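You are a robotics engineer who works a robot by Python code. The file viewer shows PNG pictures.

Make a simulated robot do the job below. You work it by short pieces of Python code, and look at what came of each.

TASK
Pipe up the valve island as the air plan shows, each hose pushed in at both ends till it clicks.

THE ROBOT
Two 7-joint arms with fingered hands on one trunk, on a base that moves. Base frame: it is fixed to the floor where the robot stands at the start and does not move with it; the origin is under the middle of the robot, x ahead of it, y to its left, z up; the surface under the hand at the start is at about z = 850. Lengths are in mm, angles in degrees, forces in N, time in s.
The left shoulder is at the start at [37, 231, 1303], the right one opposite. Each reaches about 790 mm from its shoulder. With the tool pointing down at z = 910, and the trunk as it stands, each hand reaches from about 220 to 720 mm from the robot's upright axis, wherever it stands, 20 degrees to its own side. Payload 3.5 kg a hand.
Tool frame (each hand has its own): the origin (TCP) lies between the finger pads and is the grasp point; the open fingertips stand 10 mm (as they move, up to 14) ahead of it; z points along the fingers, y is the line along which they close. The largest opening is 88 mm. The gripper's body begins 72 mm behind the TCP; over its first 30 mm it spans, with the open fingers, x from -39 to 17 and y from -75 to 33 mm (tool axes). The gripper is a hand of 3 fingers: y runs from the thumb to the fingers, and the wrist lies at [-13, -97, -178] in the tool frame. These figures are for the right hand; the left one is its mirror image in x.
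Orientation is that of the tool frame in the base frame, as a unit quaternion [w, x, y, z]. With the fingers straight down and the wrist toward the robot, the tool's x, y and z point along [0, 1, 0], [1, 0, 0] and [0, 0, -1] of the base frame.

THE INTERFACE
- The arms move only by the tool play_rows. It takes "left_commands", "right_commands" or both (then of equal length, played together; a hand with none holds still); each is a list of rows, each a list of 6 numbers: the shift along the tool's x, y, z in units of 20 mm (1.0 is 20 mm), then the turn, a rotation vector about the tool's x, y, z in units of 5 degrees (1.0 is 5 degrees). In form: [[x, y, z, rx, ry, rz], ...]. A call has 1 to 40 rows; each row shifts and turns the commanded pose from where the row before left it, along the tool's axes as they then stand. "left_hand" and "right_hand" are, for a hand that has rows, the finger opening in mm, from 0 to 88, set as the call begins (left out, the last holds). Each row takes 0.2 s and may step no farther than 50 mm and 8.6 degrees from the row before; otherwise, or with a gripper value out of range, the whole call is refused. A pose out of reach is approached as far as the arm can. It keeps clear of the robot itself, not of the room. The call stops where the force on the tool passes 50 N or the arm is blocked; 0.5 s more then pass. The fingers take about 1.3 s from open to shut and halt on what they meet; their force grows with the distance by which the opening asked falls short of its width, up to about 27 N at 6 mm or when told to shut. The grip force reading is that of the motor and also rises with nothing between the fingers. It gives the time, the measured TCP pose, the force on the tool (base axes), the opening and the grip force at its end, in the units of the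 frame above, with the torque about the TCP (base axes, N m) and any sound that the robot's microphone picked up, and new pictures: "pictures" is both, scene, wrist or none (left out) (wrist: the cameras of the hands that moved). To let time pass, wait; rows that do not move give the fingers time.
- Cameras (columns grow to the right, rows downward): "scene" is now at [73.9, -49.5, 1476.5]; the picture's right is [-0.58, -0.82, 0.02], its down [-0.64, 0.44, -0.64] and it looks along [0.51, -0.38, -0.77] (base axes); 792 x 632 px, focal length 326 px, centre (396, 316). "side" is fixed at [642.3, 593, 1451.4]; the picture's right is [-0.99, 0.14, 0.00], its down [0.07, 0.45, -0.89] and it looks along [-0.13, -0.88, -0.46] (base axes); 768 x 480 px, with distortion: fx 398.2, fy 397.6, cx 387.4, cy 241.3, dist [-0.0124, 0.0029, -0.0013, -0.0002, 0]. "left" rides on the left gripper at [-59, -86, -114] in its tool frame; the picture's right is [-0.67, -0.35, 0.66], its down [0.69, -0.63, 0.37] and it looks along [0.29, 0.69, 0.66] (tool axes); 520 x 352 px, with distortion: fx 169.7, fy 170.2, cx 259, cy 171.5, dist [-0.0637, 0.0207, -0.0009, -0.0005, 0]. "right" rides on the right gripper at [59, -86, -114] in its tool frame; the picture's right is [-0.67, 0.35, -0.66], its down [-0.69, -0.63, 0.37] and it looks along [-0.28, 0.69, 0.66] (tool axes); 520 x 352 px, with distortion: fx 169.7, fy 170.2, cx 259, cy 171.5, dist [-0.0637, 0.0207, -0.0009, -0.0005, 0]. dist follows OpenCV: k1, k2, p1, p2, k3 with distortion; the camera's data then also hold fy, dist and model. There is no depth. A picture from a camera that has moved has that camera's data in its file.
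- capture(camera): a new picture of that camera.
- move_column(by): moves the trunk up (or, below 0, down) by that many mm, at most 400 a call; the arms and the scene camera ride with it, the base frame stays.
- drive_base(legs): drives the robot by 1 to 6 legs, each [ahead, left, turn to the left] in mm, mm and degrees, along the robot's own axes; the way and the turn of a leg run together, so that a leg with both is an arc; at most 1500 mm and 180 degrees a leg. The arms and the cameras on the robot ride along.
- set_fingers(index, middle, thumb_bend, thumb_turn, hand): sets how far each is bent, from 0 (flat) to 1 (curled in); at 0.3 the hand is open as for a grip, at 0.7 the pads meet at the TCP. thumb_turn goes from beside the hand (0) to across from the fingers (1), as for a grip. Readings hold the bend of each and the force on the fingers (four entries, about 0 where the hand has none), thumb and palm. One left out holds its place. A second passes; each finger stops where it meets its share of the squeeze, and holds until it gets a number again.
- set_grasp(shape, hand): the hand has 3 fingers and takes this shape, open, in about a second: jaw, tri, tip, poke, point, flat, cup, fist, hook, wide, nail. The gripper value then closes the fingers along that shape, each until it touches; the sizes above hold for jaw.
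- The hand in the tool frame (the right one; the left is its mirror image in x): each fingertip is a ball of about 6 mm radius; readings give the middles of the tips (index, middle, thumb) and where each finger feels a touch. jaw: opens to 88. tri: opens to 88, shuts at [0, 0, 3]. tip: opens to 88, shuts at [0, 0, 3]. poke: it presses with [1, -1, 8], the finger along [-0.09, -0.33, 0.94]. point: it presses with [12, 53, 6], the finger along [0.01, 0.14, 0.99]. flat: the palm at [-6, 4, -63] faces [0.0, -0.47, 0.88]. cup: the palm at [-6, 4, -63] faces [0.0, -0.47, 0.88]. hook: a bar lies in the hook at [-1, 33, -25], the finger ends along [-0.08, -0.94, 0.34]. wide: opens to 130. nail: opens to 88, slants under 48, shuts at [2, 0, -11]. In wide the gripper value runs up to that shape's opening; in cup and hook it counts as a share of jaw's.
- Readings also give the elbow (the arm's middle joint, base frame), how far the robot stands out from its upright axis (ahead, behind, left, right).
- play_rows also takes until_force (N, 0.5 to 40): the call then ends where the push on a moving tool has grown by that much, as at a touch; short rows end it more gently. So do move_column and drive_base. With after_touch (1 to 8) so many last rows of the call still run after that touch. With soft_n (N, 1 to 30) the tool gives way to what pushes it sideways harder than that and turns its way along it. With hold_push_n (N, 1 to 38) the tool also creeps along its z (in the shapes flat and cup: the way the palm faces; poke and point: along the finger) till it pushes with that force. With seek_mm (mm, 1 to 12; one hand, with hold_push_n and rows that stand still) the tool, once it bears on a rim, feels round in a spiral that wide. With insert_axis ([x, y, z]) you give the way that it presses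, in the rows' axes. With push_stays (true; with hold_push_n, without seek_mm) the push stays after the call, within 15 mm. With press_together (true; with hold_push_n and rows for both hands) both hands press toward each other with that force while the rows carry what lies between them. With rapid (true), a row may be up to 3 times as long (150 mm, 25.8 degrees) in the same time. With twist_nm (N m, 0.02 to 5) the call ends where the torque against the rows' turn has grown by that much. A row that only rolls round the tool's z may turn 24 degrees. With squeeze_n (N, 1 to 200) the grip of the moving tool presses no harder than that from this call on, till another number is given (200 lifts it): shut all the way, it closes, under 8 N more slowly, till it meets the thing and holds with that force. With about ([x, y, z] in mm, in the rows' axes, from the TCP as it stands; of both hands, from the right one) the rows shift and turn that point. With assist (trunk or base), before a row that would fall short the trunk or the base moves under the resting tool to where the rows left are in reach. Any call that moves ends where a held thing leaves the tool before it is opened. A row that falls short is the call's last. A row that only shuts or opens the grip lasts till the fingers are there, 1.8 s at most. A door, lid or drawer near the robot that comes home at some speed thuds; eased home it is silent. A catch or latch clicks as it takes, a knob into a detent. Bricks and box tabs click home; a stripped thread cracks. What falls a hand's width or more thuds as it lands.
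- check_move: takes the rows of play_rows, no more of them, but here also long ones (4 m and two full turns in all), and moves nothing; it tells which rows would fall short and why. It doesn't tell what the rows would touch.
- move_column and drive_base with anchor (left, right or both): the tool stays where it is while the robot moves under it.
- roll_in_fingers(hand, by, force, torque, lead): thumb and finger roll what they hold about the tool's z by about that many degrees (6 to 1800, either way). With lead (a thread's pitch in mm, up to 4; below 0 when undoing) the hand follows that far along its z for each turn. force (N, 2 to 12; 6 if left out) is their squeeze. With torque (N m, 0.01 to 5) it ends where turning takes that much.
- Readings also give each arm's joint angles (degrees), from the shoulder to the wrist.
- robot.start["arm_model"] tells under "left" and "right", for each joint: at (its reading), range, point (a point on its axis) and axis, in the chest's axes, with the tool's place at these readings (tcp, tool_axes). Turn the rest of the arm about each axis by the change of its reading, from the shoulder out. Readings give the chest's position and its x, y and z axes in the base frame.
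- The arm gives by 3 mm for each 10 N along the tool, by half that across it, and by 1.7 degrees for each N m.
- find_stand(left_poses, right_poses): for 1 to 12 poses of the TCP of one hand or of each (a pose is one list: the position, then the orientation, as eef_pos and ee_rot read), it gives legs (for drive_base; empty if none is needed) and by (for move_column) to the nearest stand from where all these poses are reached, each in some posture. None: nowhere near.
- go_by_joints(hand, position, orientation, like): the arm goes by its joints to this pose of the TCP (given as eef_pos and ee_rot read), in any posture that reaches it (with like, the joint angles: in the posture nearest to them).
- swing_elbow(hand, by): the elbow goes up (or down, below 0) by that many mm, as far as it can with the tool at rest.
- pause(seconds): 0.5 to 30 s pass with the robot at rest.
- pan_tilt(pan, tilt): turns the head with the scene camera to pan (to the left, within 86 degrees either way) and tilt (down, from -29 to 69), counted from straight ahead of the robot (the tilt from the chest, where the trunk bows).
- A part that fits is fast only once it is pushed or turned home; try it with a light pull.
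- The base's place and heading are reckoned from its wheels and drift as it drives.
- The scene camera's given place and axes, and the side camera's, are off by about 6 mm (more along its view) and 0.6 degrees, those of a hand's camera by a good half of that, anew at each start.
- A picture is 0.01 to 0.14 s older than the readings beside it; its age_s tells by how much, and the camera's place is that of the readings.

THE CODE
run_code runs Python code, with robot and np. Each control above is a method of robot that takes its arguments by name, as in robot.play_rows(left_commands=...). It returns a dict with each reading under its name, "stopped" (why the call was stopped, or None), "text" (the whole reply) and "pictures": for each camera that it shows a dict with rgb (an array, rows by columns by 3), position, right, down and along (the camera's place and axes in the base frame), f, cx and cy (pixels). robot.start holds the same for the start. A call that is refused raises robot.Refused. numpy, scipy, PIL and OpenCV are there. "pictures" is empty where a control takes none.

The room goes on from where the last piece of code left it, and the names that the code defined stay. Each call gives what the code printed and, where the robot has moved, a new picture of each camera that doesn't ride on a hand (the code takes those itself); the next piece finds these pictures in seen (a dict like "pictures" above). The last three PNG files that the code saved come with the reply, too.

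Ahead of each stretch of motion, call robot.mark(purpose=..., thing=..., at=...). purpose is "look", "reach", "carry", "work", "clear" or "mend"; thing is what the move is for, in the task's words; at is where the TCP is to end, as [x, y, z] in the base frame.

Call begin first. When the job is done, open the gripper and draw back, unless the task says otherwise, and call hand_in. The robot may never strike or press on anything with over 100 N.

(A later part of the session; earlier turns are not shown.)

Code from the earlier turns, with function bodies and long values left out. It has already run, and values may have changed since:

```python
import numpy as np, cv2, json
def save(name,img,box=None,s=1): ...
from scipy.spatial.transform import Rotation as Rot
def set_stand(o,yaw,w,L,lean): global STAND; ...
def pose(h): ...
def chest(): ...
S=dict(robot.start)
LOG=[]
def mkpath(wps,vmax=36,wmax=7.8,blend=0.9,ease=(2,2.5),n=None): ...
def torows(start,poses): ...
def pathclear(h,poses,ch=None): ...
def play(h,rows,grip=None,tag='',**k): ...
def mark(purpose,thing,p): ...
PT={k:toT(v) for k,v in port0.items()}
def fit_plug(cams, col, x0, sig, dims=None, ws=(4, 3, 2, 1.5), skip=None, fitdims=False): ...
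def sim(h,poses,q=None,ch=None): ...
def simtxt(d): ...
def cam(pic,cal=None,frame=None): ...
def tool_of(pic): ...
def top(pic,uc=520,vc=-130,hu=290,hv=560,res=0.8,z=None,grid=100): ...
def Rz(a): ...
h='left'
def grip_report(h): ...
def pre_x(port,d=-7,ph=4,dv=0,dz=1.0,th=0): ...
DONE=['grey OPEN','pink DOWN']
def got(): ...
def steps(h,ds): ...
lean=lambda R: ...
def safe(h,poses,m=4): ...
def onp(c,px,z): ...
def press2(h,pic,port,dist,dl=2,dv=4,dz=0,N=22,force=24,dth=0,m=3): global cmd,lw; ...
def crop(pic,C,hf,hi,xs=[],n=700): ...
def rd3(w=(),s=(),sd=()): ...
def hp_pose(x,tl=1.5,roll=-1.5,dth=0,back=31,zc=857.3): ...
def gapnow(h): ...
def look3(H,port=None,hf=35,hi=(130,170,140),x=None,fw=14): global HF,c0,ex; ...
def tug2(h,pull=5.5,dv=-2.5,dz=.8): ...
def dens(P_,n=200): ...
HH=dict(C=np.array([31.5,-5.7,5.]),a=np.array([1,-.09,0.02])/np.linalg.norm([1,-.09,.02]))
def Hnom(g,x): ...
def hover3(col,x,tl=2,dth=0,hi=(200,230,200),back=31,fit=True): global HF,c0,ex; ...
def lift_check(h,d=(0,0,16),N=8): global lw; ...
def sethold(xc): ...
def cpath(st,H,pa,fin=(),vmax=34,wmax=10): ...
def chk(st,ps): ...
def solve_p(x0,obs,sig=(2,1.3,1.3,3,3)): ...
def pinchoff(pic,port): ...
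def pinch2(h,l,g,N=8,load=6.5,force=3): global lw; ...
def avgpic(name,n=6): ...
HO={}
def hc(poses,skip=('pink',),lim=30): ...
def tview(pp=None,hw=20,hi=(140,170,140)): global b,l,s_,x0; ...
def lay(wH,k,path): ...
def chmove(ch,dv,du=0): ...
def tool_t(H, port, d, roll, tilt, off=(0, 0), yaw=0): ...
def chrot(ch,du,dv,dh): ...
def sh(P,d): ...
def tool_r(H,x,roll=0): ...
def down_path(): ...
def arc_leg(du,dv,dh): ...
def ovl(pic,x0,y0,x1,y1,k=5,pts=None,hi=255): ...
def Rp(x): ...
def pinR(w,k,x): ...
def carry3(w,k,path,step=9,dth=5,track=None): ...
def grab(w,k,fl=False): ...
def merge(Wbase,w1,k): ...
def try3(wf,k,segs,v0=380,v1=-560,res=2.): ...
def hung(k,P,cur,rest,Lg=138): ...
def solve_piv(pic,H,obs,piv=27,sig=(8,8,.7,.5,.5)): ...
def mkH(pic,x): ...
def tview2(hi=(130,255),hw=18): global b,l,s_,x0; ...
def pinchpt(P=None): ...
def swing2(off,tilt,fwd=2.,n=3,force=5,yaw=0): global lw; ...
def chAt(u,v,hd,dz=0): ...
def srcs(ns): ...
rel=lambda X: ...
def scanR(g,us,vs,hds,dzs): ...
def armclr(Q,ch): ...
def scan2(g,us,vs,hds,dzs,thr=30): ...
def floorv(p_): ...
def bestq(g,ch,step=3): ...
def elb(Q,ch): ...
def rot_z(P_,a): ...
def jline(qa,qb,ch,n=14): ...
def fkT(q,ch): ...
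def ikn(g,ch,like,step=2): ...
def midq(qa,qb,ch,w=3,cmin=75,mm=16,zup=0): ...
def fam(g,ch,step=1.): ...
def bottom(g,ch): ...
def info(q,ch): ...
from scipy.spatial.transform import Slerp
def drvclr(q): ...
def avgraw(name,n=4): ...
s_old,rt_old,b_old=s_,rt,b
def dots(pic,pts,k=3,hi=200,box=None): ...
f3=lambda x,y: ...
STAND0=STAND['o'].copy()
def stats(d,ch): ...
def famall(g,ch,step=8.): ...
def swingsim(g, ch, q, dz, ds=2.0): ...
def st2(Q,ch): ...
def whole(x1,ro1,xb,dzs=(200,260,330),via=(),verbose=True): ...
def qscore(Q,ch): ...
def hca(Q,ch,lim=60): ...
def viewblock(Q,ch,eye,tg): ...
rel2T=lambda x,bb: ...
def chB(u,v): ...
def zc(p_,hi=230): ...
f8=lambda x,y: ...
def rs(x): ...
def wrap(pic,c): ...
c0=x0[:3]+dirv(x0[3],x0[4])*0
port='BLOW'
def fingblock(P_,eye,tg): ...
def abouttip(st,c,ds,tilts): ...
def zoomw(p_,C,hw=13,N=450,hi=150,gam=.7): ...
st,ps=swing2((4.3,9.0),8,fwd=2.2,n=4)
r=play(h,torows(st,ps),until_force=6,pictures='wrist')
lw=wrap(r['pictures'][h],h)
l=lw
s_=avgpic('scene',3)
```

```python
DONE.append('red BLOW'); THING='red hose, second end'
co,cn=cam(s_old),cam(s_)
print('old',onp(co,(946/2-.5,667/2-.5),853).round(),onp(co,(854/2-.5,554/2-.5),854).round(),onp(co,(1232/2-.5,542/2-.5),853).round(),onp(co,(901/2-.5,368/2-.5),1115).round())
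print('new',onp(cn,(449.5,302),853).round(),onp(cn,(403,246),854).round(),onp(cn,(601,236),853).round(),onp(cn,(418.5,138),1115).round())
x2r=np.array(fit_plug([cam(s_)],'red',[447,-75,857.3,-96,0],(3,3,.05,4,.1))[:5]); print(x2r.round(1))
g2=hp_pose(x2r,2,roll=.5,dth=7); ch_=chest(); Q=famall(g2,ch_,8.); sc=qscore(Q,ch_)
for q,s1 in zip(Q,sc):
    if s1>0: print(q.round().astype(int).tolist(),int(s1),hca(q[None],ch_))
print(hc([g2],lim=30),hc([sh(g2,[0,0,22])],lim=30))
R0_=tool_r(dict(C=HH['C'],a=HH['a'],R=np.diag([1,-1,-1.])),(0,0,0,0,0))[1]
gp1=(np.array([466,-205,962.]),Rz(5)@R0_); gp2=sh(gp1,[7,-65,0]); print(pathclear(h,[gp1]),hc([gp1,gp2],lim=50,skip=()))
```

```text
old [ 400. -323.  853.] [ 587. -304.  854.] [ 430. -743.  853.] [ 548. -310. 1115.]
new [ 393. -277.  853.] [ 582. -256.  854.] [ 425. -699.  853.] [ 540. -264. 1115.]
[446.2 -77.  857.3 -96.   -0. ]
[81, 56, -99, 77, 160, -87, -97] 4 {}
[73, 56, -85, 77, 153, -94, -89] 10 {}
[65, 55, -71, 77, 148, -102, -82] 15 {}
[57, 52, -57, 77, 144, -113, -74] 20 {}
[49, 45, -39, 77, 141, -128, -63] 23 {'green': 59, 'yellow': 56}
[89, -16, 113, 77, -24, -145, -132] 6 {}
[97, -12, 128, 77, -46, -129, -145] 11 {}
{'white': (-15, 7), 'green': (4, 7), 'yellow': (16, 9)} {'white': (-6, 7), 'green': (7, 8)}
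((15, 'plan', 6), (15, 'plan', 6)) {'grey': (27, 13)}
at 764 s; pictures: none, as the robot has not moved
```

```python
st=pose(h); STAND['o']=STAND0+[-6,46,0]; ch_=chest()
e1=(st[0]+st[1]@[-8,0,-19],st[1]); e2=(e1[0]+[-12,62,30],st[1]); slq=Slerp([0,1],Rot.from_matrix([st[1],gp1[1]]))
e3=(np.array([560,165,1010.]),slq(.4).as_matrix()); e4=(np.array([450,40,1030.]),slq(.8).as_matrix()); e5=(np.array([440,-150,1000.]),gp1[1])
ps=mkpath([st,e1,e2,e3,e4,e5,gp1],vmax=36,wmax=8,blend=.7,ease=(3.5,2.5)); d=sim(h,ps); print(len(ps),simtxt(d),st2(d['Q'][1:],ch_),hc(ps,lim=30,skip=()),hca(d['Q'],ch_)); print([hc([p_],lim=15) for p_ in ps[:8]]); print(safe(h,ps),chk(st,ps)[:30]); print(d['Q'][::3].round().astype(int).tolist())
```

```text
20 err 0.000 arm 55(row 0) hand 17 self 193 limit 20 q4min 55 q6min 96 dq 9 end [50, 31, -23, 91, 84, -97, 21] (20, 63, 19, 193) {'grey': (27, 13), 'green': (10, 8), 'yellow': (18, 5)} {}
[{'green': (10, 8)}, {'green': (12, 16)}, {}, {}, {}, {}, {}, {}]
  clear (17, 'island', 2) wrist 39.7 
True every row is in reach
left fin
[[35, 37, 30, 55, 114, -109, -60], [26, 43, 32, 68, 125, -114, -49], [10, 52, 33, 96, 130, -112, -23], [10, 55, 23, 118, 120, -104, 2], [26, 55, 1, 123, 108, -101, 22], [43, 44, -17, 112, 96, -103, 31], [50, 32, -22, 93, 85, -98, 23]]
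at 764 s; pictures: scene, side
```

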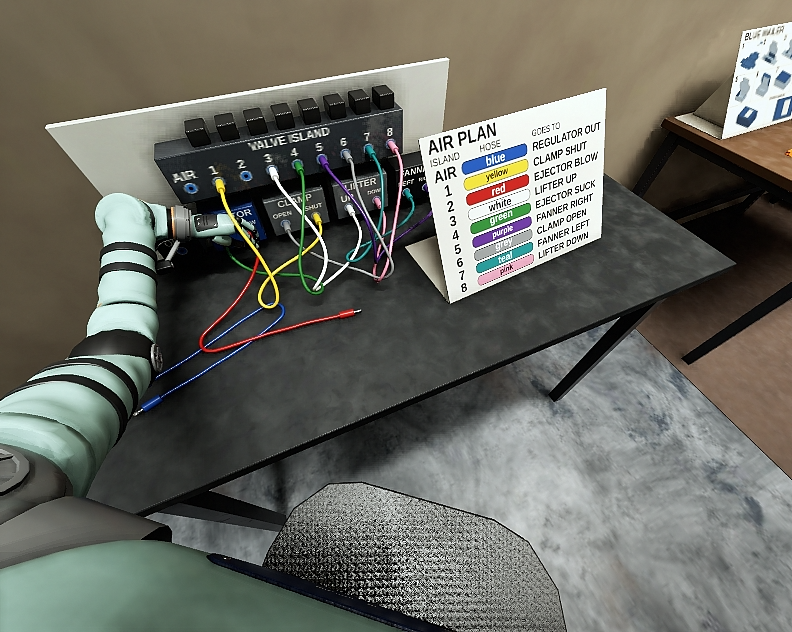

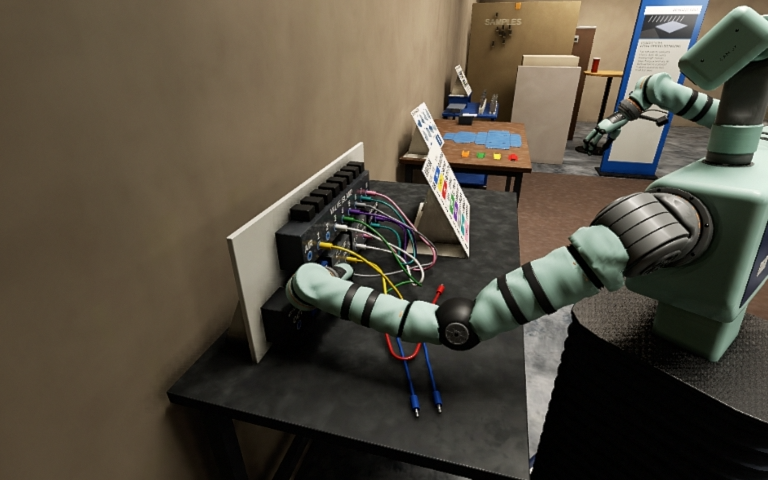

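```python
mark('mend','air plan stand',gp1[0]); r=play(h,[[0]*6]+torows(st,ps),grip=20,rapid=True); s_=avgpic('scene',2); b=avgpic('side',2)
save('a.png',np.hstack([dots(s_,[],k=5,hi=200,box=(340,130,500,320)),cv2.resize(dots(b,[],k=6,hi=200,box=(385,130,500,290)),(683,950))]))
```

```text
left T [ 464.6 -206.3  961.5] q [ 50.  32. -23.  91.  84. -96.  21.] elbow [ 383.  145. 1031.] F [-1.1 -0.8  0.8] w 21.1 gf 0.0 t 770.0
   {"left joints allow a turn about the tool's z of": [90.0, -120.0]}
at 770 s; pictures: scene, side, a.png
```

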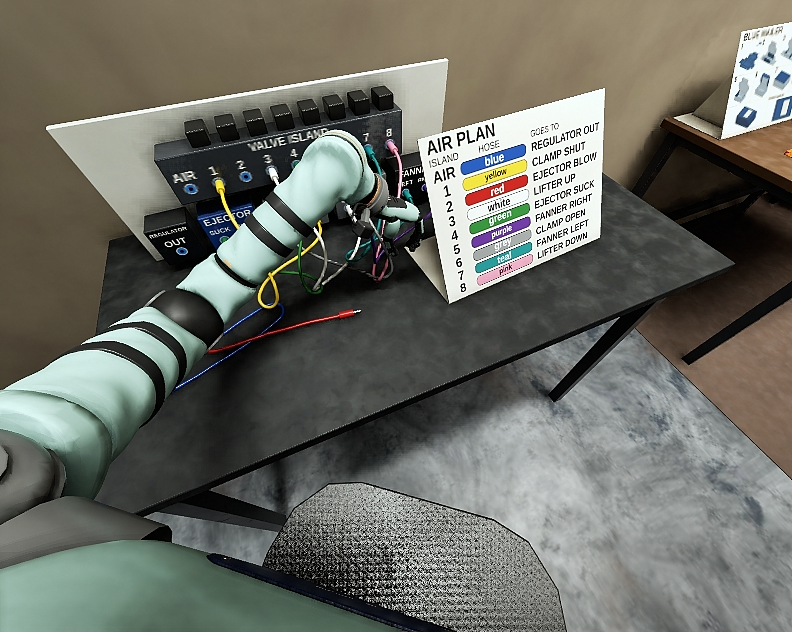

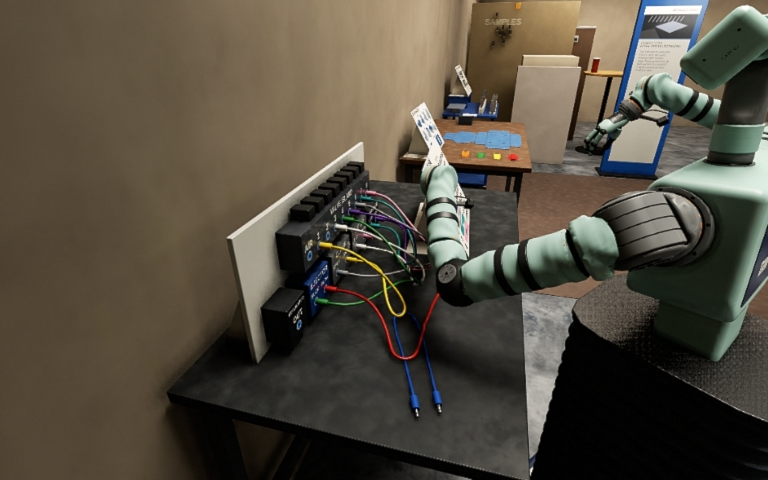

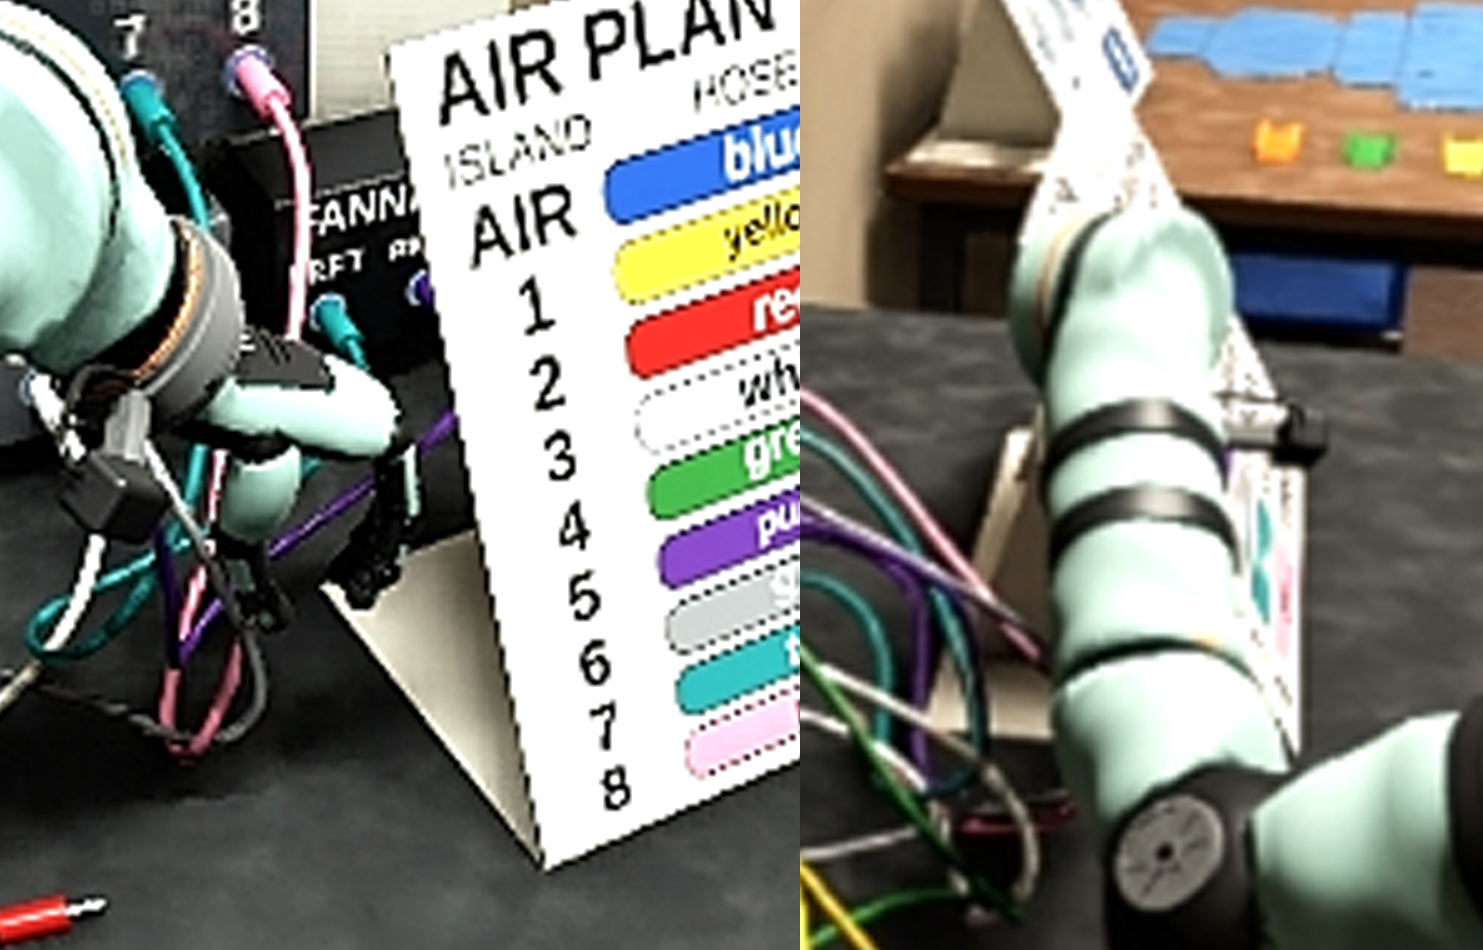

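```python
mark('mend','air plan stand',gp1[0]+[7,-67,0]); r=play(h,steps(h,[(1.5,-12,0),(1,-9,0)]+[(.6,-6,0)]*7+[(.4,-4,0)]),until_force=14); s_=avgpic('scene',2); b=avgpic('side',2)
save('a.png',dots(s_,[[400,-323,853],[587,-304,854],[430,-743,853],[548,-310,1115]],k=4,hi=230,box=(370,70,640,320)))
```

```text
left T [ 472.9 -272.   961.2] q [ 60.  23. -25.  74.  79. -91.  16.] elbow [ 375.   81. 1052.] F [0.3 0.7 0.5] w 21.2 gf 0.2 t 773.1
   {'left_touch': [[-8.7, 36.0, -37.3], None, None], "left joints allow a turn about the tool's z of": [50.0, -130.0]}
at 773 s; pictures: scene, side, a.png
```

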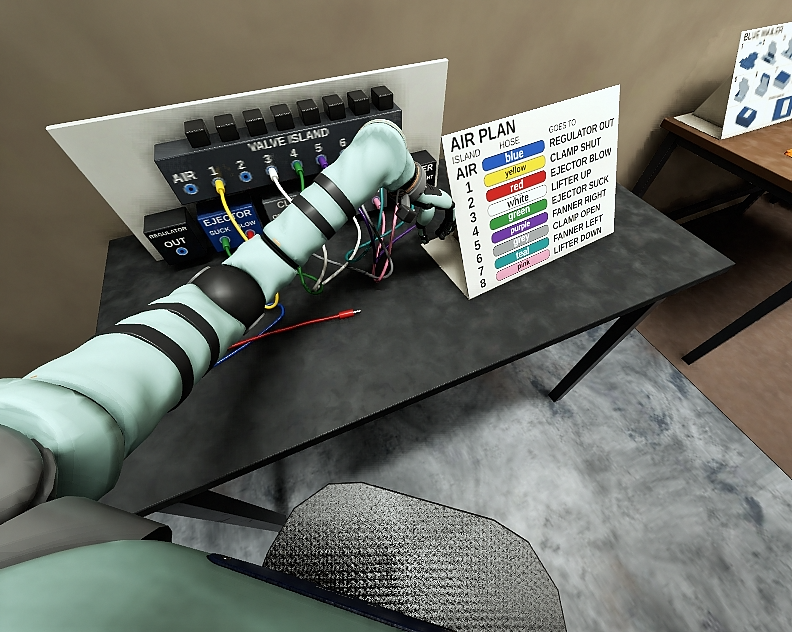

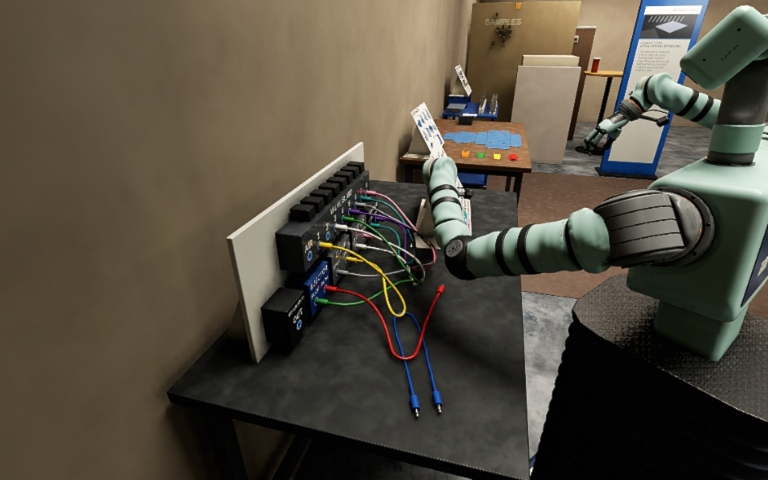

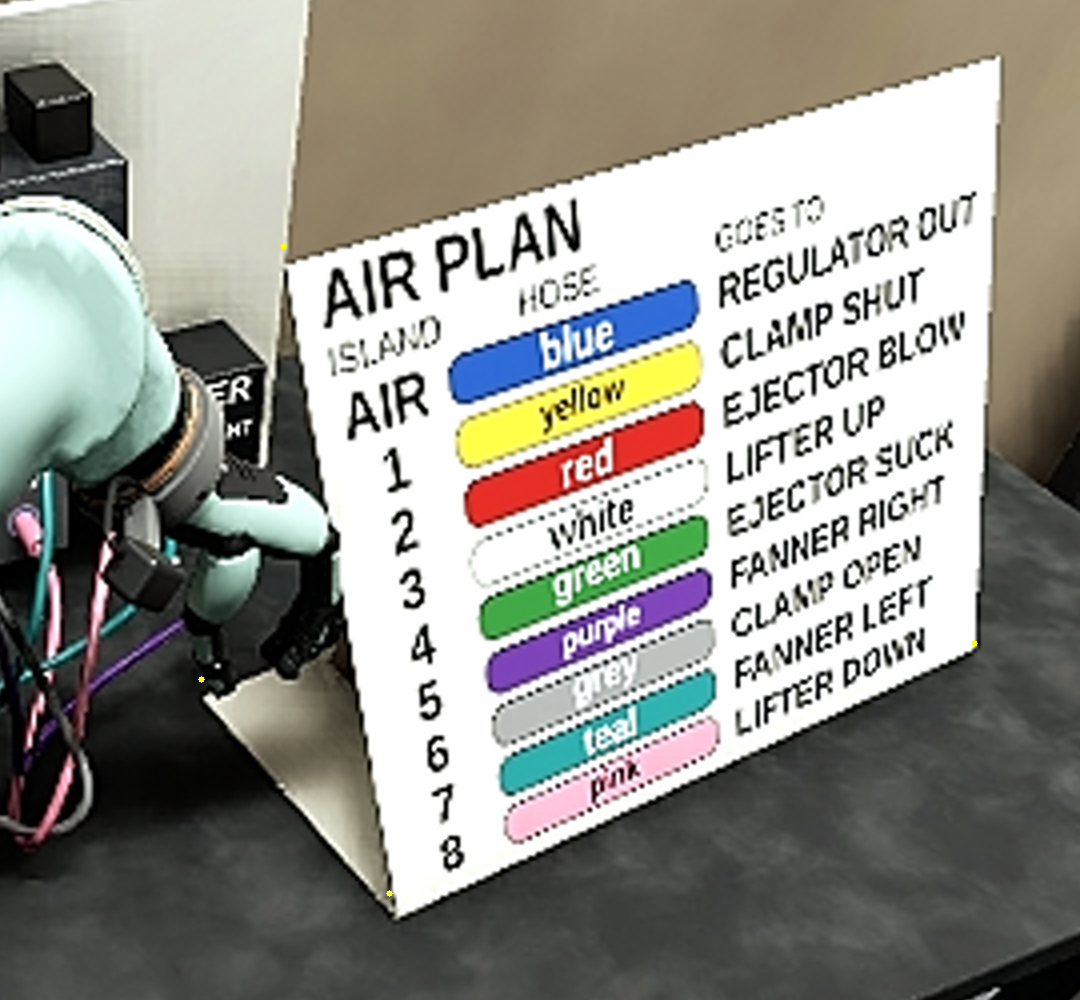

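```python
STAND['o']=STAND0+[-8,0,0]
x2r=np.array(fit_plug([cam(s_)],'red',list(x2r),(3,3,.05,4,.1))[:5]); print(x2r.round(1)); g2=hp_pose(x2r,2,roll=.5,dth=7); hov=sh(g2,[0,0,22]); st=pose(h); ch_=chest()
slq=Slerp([0,1],Rot.from_matrix([st[1],g2[1]]))
ps=mkpath([st,(st[0]+[-6,28,4],st[1]),(np.array([425,-150,975.]),slq(.45).as_matrix()),(g2[0]+[-30,0,55],g2[1]),hov],vmax=32,wmax=9,blend=.8,ease=(2,3)); d=sim(h,ps)
print(len(ps),simtxt(d),st2(d['Q'][2:],ch_),hc(ps[:-4],lim=30,skip=()),hc(ps[-4:],lim=30),hca(d['Q'],ch_)); print(d['Q'][::3].round().astype(int).tolist()); t_=chk(st,ps); print(t_[:30],safe(h,ps[2:]))
```

```text
[446.1 -77.5 857.3 -97.3  -0. ]
15 err 0.000 arm 126(row 14) hand 5 self 182 limit 15 q4min 75 q6min 91 dq 7 end [47, 41, -30, 77, 146, -144, -51] (15, 126, 43, 193) {} {'white': (-7, 7), 'green': (7, 8)} {}
[[59, 24, -25, 76, 80, -91, 16], [52, 32, -22, 88, 99, -101, 3], [50, 37, -22, 90, 121, -114, -14], [48, 41, -25, 88, 139, -128, -32], [47, 43, -30, 82, 148, -142, -47]]
  clear (44, 'table', 6) wrist 116.6 
every row is in reach
left fin True
at 773 s; pictures: scene, side
```

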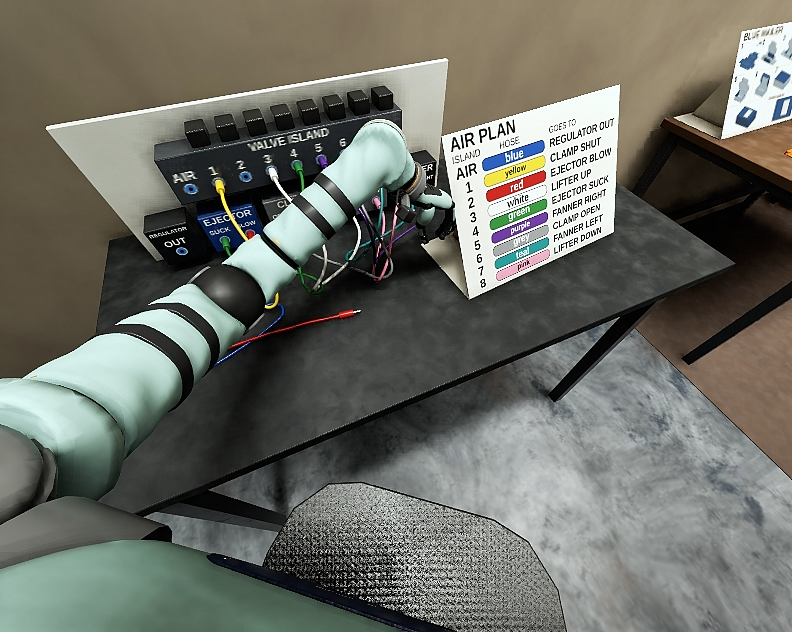

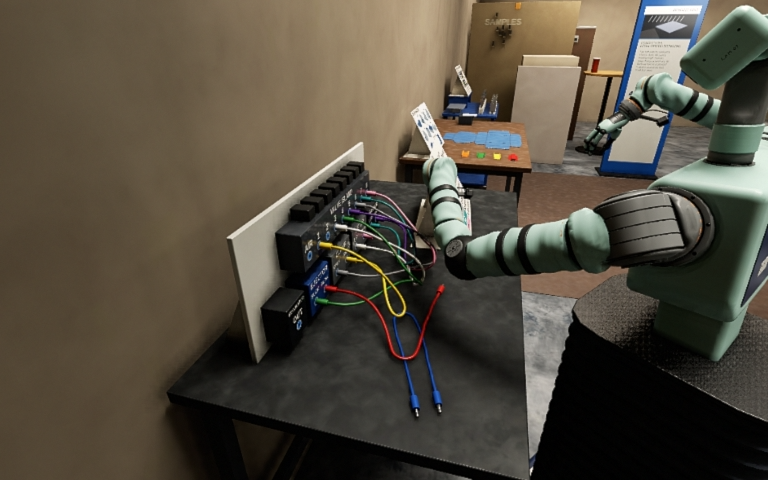

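```python
mark('reach',THING,g2[0]); r=play(h,torows(st,ps),rapid=True); l=avgpic('left',2); s_=avgpic('scene',3); b=avgpic('side',3); port='2'
xs=hover3('red',x2r,2,7); print(tool_of(l)[0].round(1),pose(h)[0].round(1),hov[0].round(1))
```

```text
left T [446.2 -47.3 883.9] q [  49.   44.  -34.   78.  146. -138.  -55.] elbow [ 402.  199. 1046.] F [-0.3 -0.7  0.4] w 21.2 gf 0.1 t 776.6
   {"left joints allow a turn about the tool's z of": [150.0, -220.0]}
scene fit [446.  -77.7 857.3 -98.4  -0. ]
  hose 35 [449.2 -42.8 857.7] side offset -1.9
  hose 50 [450.9 -27.9 858.4] side offset -2.4
[447.7 -46.4 883.6] [446.2 -47.3 883.9] [447.5 -46.6 882.9]
at 777 s; pictures: scene, side, a.png
```

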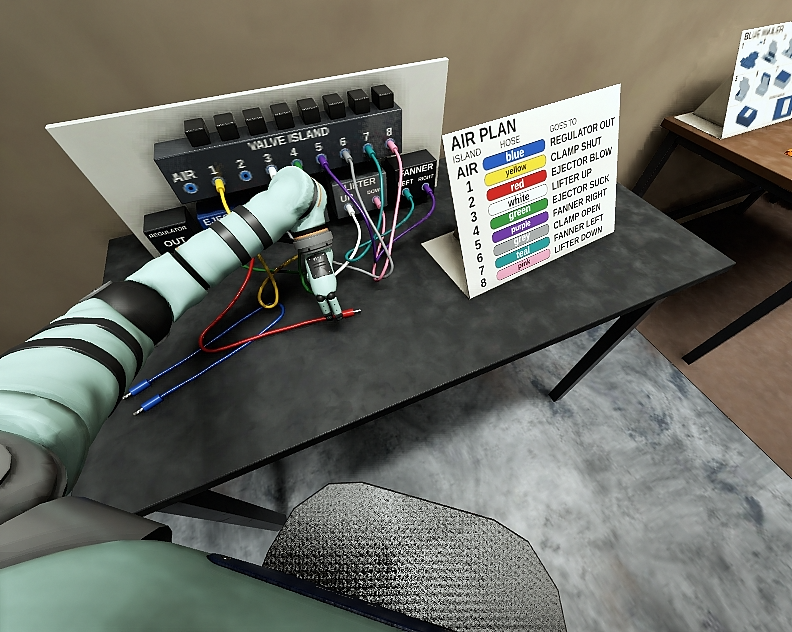

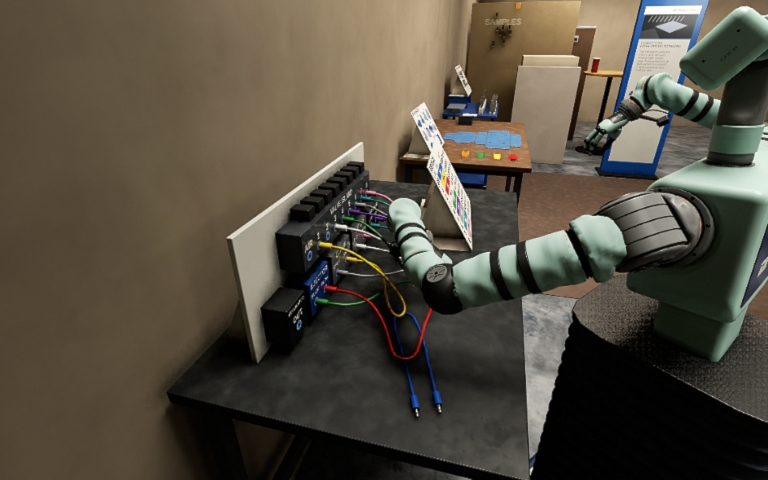

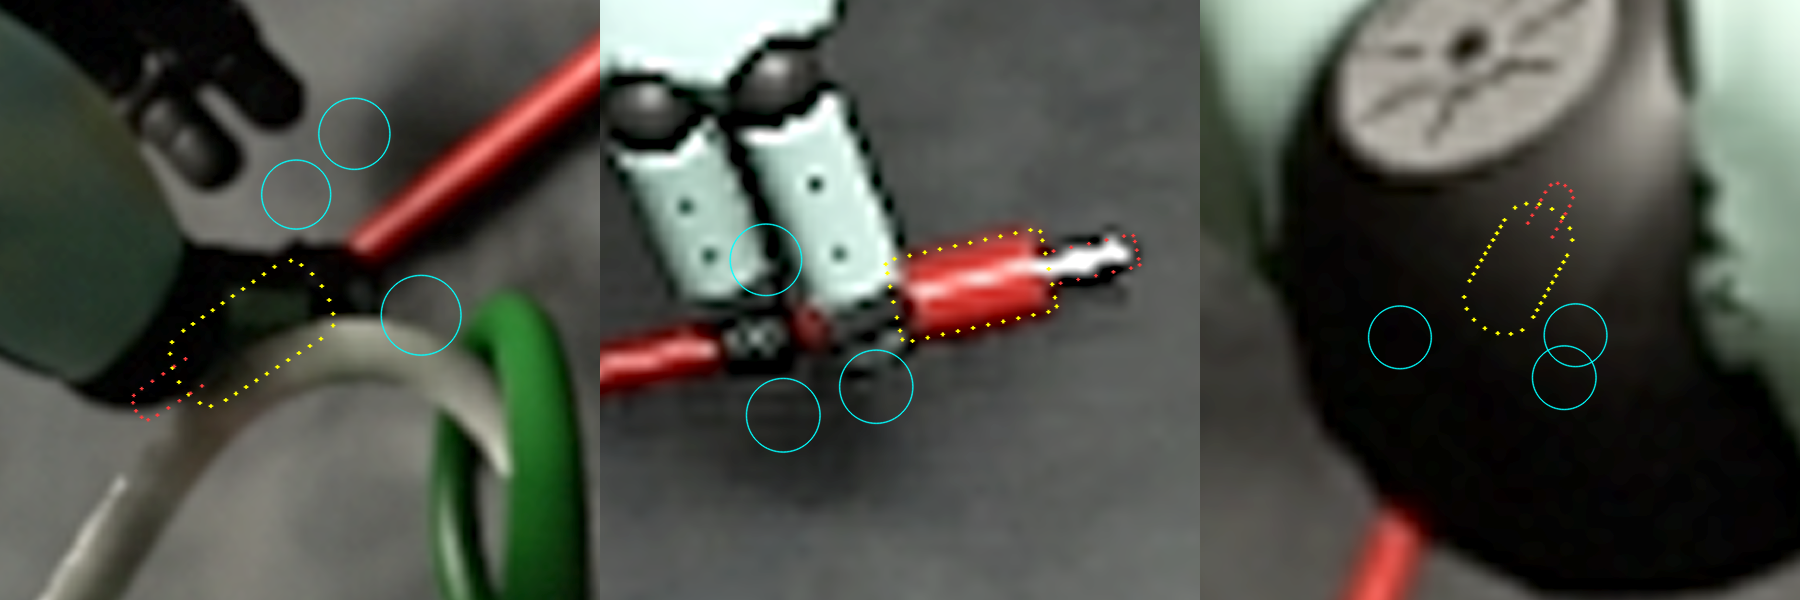

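```python
x2r=np.array([445.7,-77.4,857.3,-95.8,0]); g2=hp_pose(x2r,2,roll=.5,dth=7); okp=pinch2(h,l,g2); print(okp)
if okp:
    H=Hnom(pose(h),x2r); mark('carry',THING,PT['2']+[-70,0,0]); okp=lift_check(h,(-8,0,18)); l=lw; s_=avgpic('scene',3); b=avgpic('side',2); x0=look3(H,None,40,(150,200,150),fw=0)
```

```text
left T [445.8 -46.6 861. ] q [  46.   42.  -32.   76.  141. -136.  -58.] elbow [ 395.  197. 1037.] F [-0.5  0.4  1.8] w 21.2 gf 0.0 t 779.3
  STOPPED stopped in row 11 (left hand): the force on the tool changed by as much as was asked; the commanded pose now lies on the row's line, as far along as the tool got
   {'left_touch': [[-7.7, 17.1, 10.1], None, None], "left joints allow a turn about the tool's z of": [150.0, -210.0], 'stopped in row 11 (left hand)': "the force on the tool changed by as much as was asked; the commanded pose now lies on the row's line, as far along as the tool got"}
  F [1.2, 0.1, 0.0] tips [[-5.3, 16.2, 2.3], [10.3, 15.8, 3.7], [0.2, -16.3, 2.5]] touch-tip [[-2.4, 0.9, 7.8], None, None]
  off [-0.5 -0.1  0.1]
left T [447.3 -46.4 860.5] q [  46.   42.  -32.   76.  141. -136.  -58.] elbow [ 392.  198. 1034.] F [-1.9 -0.6  5.9] w 0.0 gf 4.8 t 780.6
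   {'left_mean force': [-1.51, 0.58, 4.87], 'left_touch': [None, [6.2, 1.2, 10.1], None], 'right_mean force': [0.04, -0.12, 0.12], "left joints allow a turn about the tool's z of": [150.0, -210.0]}
  F [0.1, 4.2, 0.2] tips [[-5.3, 5.1, 3.3], [11.0, 2.8, 5.1], [0.2, -10.9, 4.2]] touch-tip [None, [-4.8, -1.6, 5.0], None]
  dz -1.6 gap 15.0 tip heights [6.0, 4.8, 5.4] Fz 4.87 bend [0.67, 0.7, 0.7, 1.0]
True
left T [438.2 -46.  875.7] q [  47.   44.  -34.   81.  144. -135.  -55.] elbow [ 396.  205. 1040.] F [0.2 0.2 0.2] w 0.0 gf 4.0 t 781.6
   {"left joints allow a turn about the tool's z of": [150.0, -210.0]}
  F [0.0, 0.0, 0.0] tips [[-5.1, 3.6, 4.4], [9.4, 3.1, 5.7], [-0.4, -12.1, 3.8]] touch-tip [None, None, None]
  gap 15.5
nominal [444.7 -77.4 872.4 -83.7   0.9] tip
at 782 s; pictures: scene, side, a.png
```

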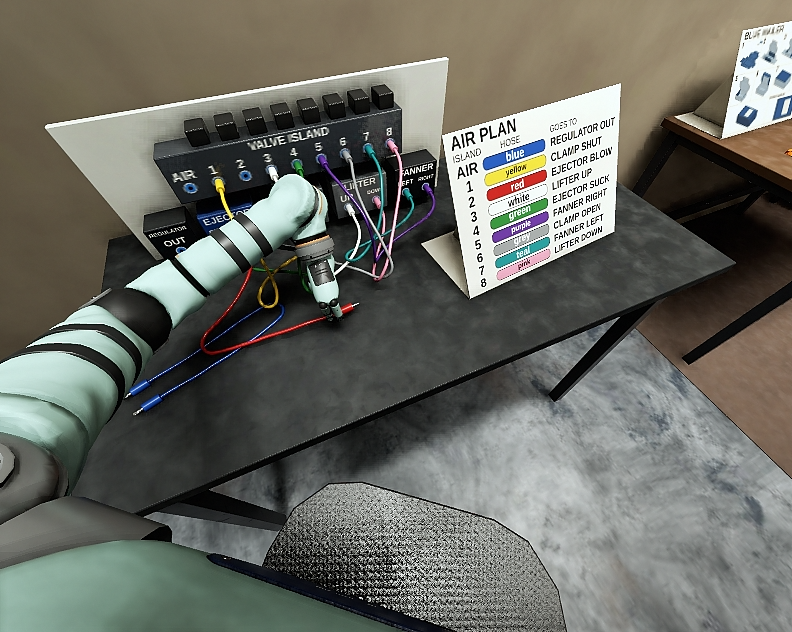

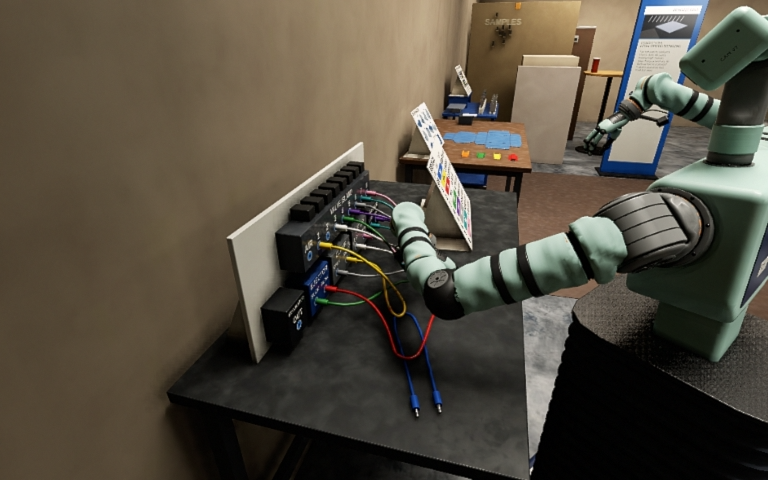

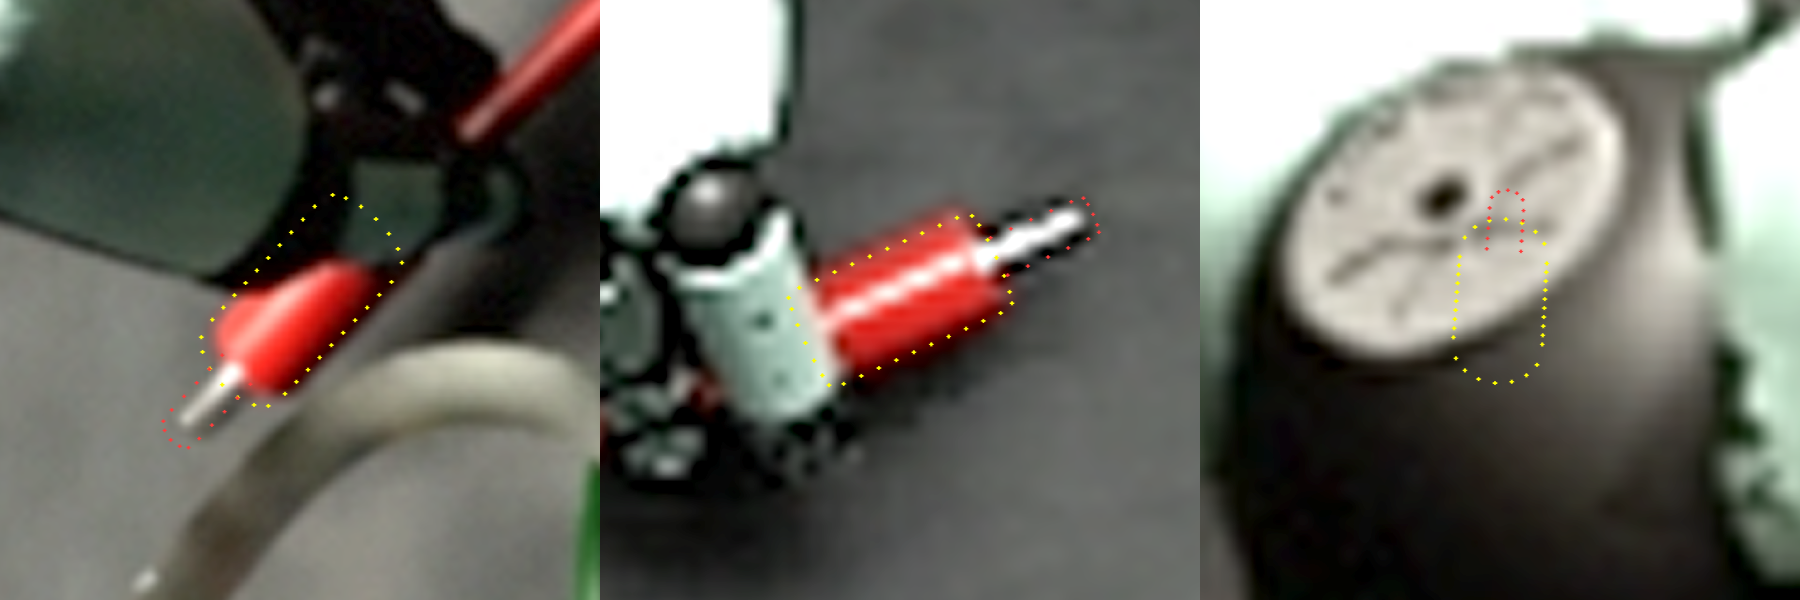

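```python
xc=solve_p(x0,rd3(w=[('pt',184,428,28,.6),('pt',240,365,13,.6)],s=[('pt',1085,214,28,.9),('pt',978,258,13,.9)])); H,st=sethold(xc)
ps,ok=cpath(st,H,[(415,-62,925,-65,2),(455,-12,1015,-25,4),(580,14,1040,-2,4),pre_x('2',d=-15,ph=4,dz=-3)],fin=[pre_x('2',d=10,ph=4)],vmax=30,wmax=8); print(hc(ps,lim=25)); print(chk(st,ps)[:30],S[h+'_grip_force'])
tipsP=np.array([p_+R_@(H['C']+28*H['a']) for p_,R_ in ps]); print({k:int(np.linalg.norm(tipsP[:,None]-dens(P_,100)[None],axis=2).min()) for k,P_ in HO.items()})
```

```text
x [445.3 -76.8 873.1 -84.3  -0.1] d [ 0.6  0.6  0.6 -0.6 -1. ] res [-0.6  0.5  0.9 -0.6 -0.1  0.1  0.7 -0.1] tip [-259.9 -123.5 -155. ]
hold [30.9 -6.3  4.4] [ 1.  -0.1  0. ]
17 err 0.000 arm 72(row 17) hand 25 self 227 limit 21 q4min 62 q6min 98 dq 9 end [54, 58, -12, 63, 117, -105, -24] lean 6.2
  clear (41, 'table', 6) wrist 85.0 
{'white': (1, 7), 'green': (13, 8), 'yellow': (22, 13)}
every row is in reach
left fin 4.0
{'teal': 89, 'purple': 112, 'grey': 66, 'white': 47, 'green': 68, 'yellow': 46}
at 782 s; pictures: scene, side
```

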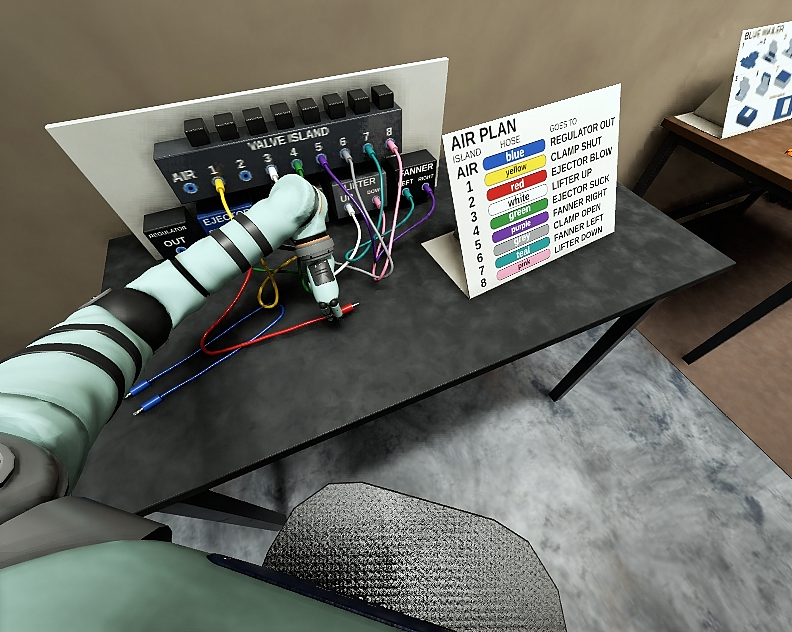

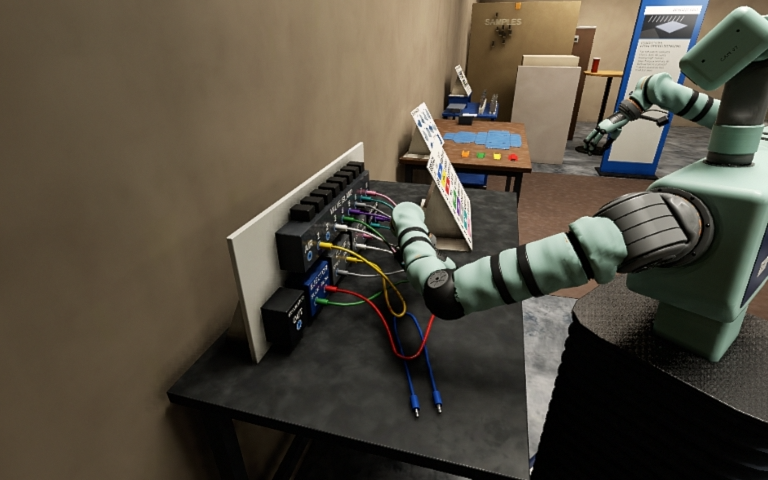

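```python
o_=[]
for e in LOG[-150:]:
    r_=e[1]
    if isinstance(r_,dict) and 'left_grip_force' in r_ and r_['left_gripper_width']<3:
        tp=np.array(r_['left_fingertips']); o_.append((round(r_['t']),r_['left_grip_force'],round(float((tp[0,1]+tp[1,1])/2-tp[2,1]),1)))
print(o_)
```

```text
[(386, 8.9, 8.4), (395, 5.0, 15.1), (401, 5.1, 13.3), (403, 5.1, 13.3), (421, 6.0, 7.2), (427, 7.8, 14.8), (430, 8.0, 14.1), (431, 8.1, 14.1), (433, 7.9, 13.6), (435, 22.0, 12.1), (436, 26.7, 13.6), (437, 26.8, 13.6), (438, 26.7, 14.2), (448, 4.7, 14.5), (450, 7.9, 14.0), (453, 8.0, 13.6), (454, 8.2, 13.6), (456, 7.8, 13.6), (458, 27.3, 11.9), (459, 26.8, 11.2), (469, 0.0, 15.4), (470, 8.8, 14.4), (474, 8.3, 14.4), (477, 8.1, 14.4), (479, 27.5, 12.5), (480, 27.7, 12.7), (488, 4.1, 15.8), (489, 8.1, 13.2), (494, 7.7, 14.2), (495, 8.2, 14.2), (496, 7.6, 13.7), (497, 7.7, 13.9), (499, 7.9, 14.2), (500, 8.1, 14.2), (503, 27.4, 11.3), (504, 26.7, 13.5), (515, 8.1, 13.9), (516, 7.4, 12.6), (518, 8.0, 12.3), (522, 7.9, 15.1), (523, 8.2, 15.3), (529, 8.1, 14.2), (532, 7.9, 14.2), (533, 7.7, 14.2), (534, 7.8, 14.2), (536, 26.6, 13.9), (537, 12.9, 13.3), (538, 15.4, 10.5), (540, 4.7, 11.9), (542, 3.6, 11.7), (543, 3.6, 11.7), (545, 6.5, 11.8), (547, 4.8, 10.4), (548, 11.0, 9.4), (549, 11.9, 6.7), (565, 7.9, 13.2), (566, 7.9, 14.7), (570, 8.2, 13.8), (571, 8.2, 13.8), (573, 8.1, 14.5), (575, 27.1, 13.4), (576, 27.1, 13.6), (593, 6.4, 15.2), (594, 8.0, 15.6), (597, 7.5, 15.2), (610, 8.1, 15.2), (616, 7.8, 14.2), (619, 8.4, 16.4), (620, 8.0, 16.4), (622, 7.7, 16.4), (624, 7.8, 15.6), (625, 26.5, 12.8), (627, 26.4, 12.9), (641, 1.2, 14.7), (642, 8.0, 14.7), (650, 8.5, 14.3), (652, 8.6, 14.3), (654, 8.1, 14.3), (655, 8.2, 13.9), (657, 27.0, 12.1), (658, 27.0, 12.1), (687, 0.0, 15.8), (689, 8.0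, 14.3), (696, 8.4, 13.7), (745, 7.2, 13.7), (749, 8.2, 14.2), (752, 7.9, 14.2), (753, 7.7, 14.2), (754, 7.7, 14.2), (756, 7.6, 14.2), (757, 8.1, 14.2), (758, 8.0, 14.2), (760, 8.4, 14.2), (761, 8.1, 14.2), (763, 26.6, 10.8), (764, 27.0, 11.5), (781, 4.8, 14.8), (782, 4.0, 15.4)]
at 782 s; pictures: none, as the robot has not moved
```

```python
r=play(h,[[0]*6]*2,grip=0,squeeze_n=8.5,pictures='wrist'); grip_report(h); print(gapnow(h)); l=wrap(r['pictures'][h],h); save('a.png',crop(l,c0,40,150,[xc],600))
```

```text
left T [438.5 -46.1 875.5] q [  47.   44.  -34.   81.  144. -135.  -55.] elbow [ 396.  205. 1040.] F [-0.1  0.8  0.5] w 0.0 gf 3.4 t 782.7
   {'left_mean force': [0.12, -0.38, -0.31], 'right_mean force': [0.1, 0.06, 0.09], "left joints allow a turn about the tool's z of": [150.0, -210.0]}
  F [0.0, 0.2, 0.0] tips [[-5.1, 3.6, 4.4], [9.8, 3.1, 5.7], [-0.4, -12.1, 3.8]] touch-tip [None, None, None]
15.485
at 783 s; pictures: scene, side, a.png
```

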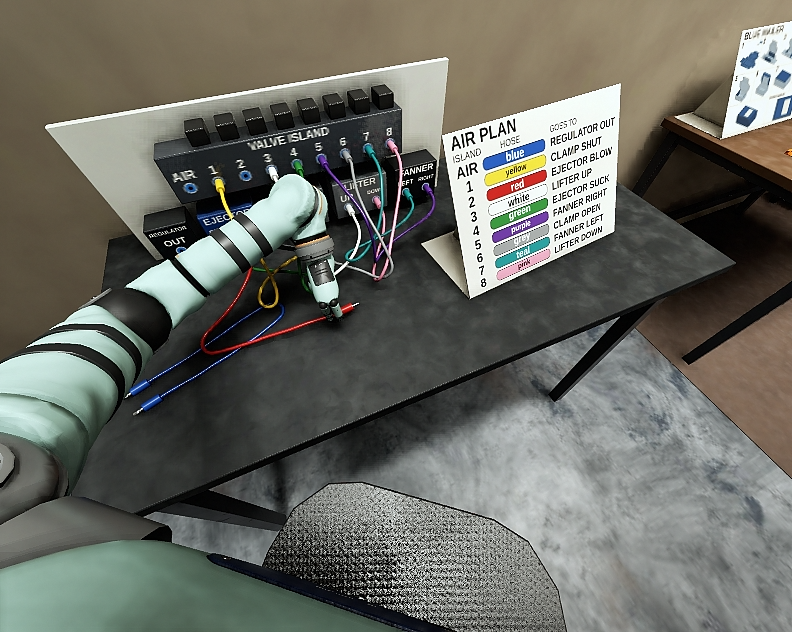

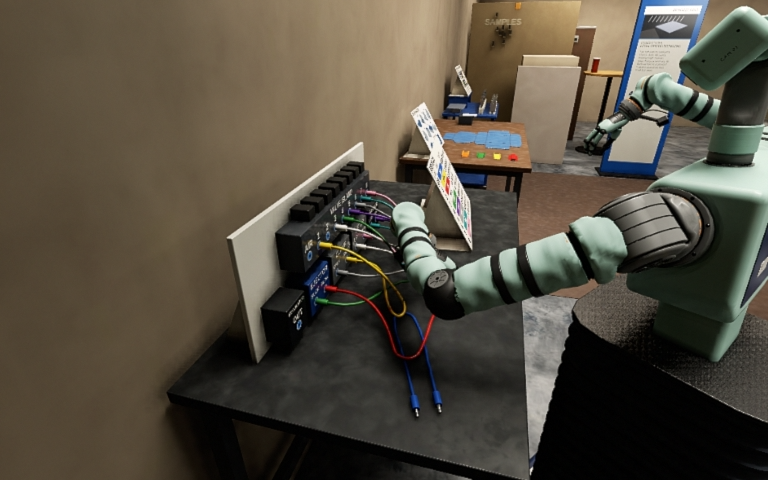

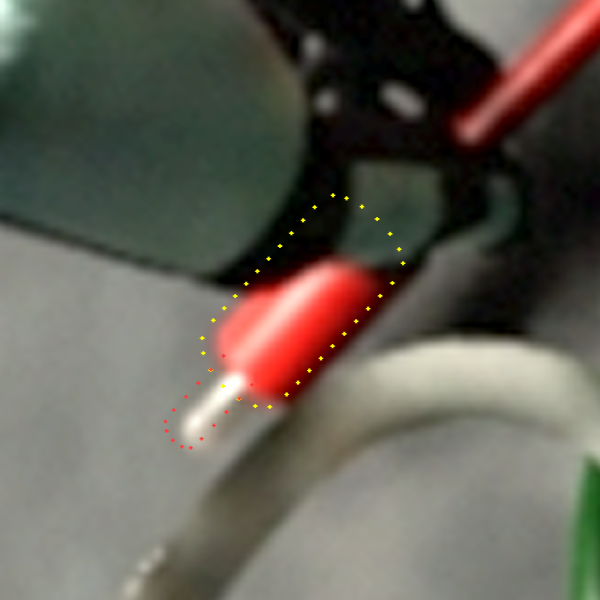

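```python
st=pose(h); mark('mend',THING,st[0]+[0,0,-15]); ps_=[(st[0]+[0,0,-z],st[1]) for z in (5,10,12.5,14,15.3,16.6,18)]
r=play(h,torows(st,ps_),until_force=3); grip_report(h)
r=play(h,[[0]*6]*2,grip=12,pictures='wrist'); grip_report(h); l=wrap(r['pictures'][h],h); s_=avgpic('scene',3); b=avgpic('side',1)
xs=hover3('red',[444,-77,857.3,-90,0],2,7); print(tool_of(l)[0].round(1),hp_pose(xs,2,roll=.5,dth=7)[0].round(1))
```

```text
left T [437.5 -46.2 859.9] q [  46.   42.  -33.   79.  141. -135.  -57.] elbow [ 389.  205. 1033.] F [-0.2 -0.4  0.7] w 0.0 gf 5.6 t 784.6
  STOPPED stopped in row 7 (left hand): the force on the tool changed by as much as was asked; the commanded pose now lies on the row's line, as far along as the tool got
   {'left_touch': [None, [8.8, 1.1, 8.7], None], "left joints allow a turn about the tool's z of": [150.0, -210.0], 'stopped in row 7 (left hand)': "the force on the tool changed by as much as was asked; the commanded pose now lies on the row's line, as far along as the tool got"}
  F [0.0, 0.4, 0.0] tips [[-5.0, 2.0, 3.3], [9.9, 2.4, 5.3], [0.9, -12.2, 4.3]] touch-tip [None, [-1.1, -1.3, 3.4], None]
left T [437.2 -46.8 860.2] q [  46.   42.  -33.   79.  141. -135.  -57.] elbow [ 392.  201. 1035.] F [-0.7 -0.6 -0.3] w 12.0 gf 0.0 t 785.8
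   {'left_mean force': [-0.16, -0.18, 0.03], 'right_mean force': [0.18, 0.01, 0.16], "left joints allow a turn about the tool's z of": [150.0, -210.0]}
  F [0.0, 0.0, 0.0] tips [[-5.1, 12.9, 3.7], [9.4, 11.8, 3.3], [0.0, -12.6, 3.3]] touch-tip [None, None, None]
scene fit [438.5 -79.5 857.3 -98.5  -0. ]
  hose 35 [435.4 -43.6 850.7] side offset -8.4
  hose 50 [443.2 -29.6 860.2] side offset -2.8
[437.8 -46.8 861.2] [440.6 -48.6 860.9]
at 786 s; pictures: scene, side, a.png
```

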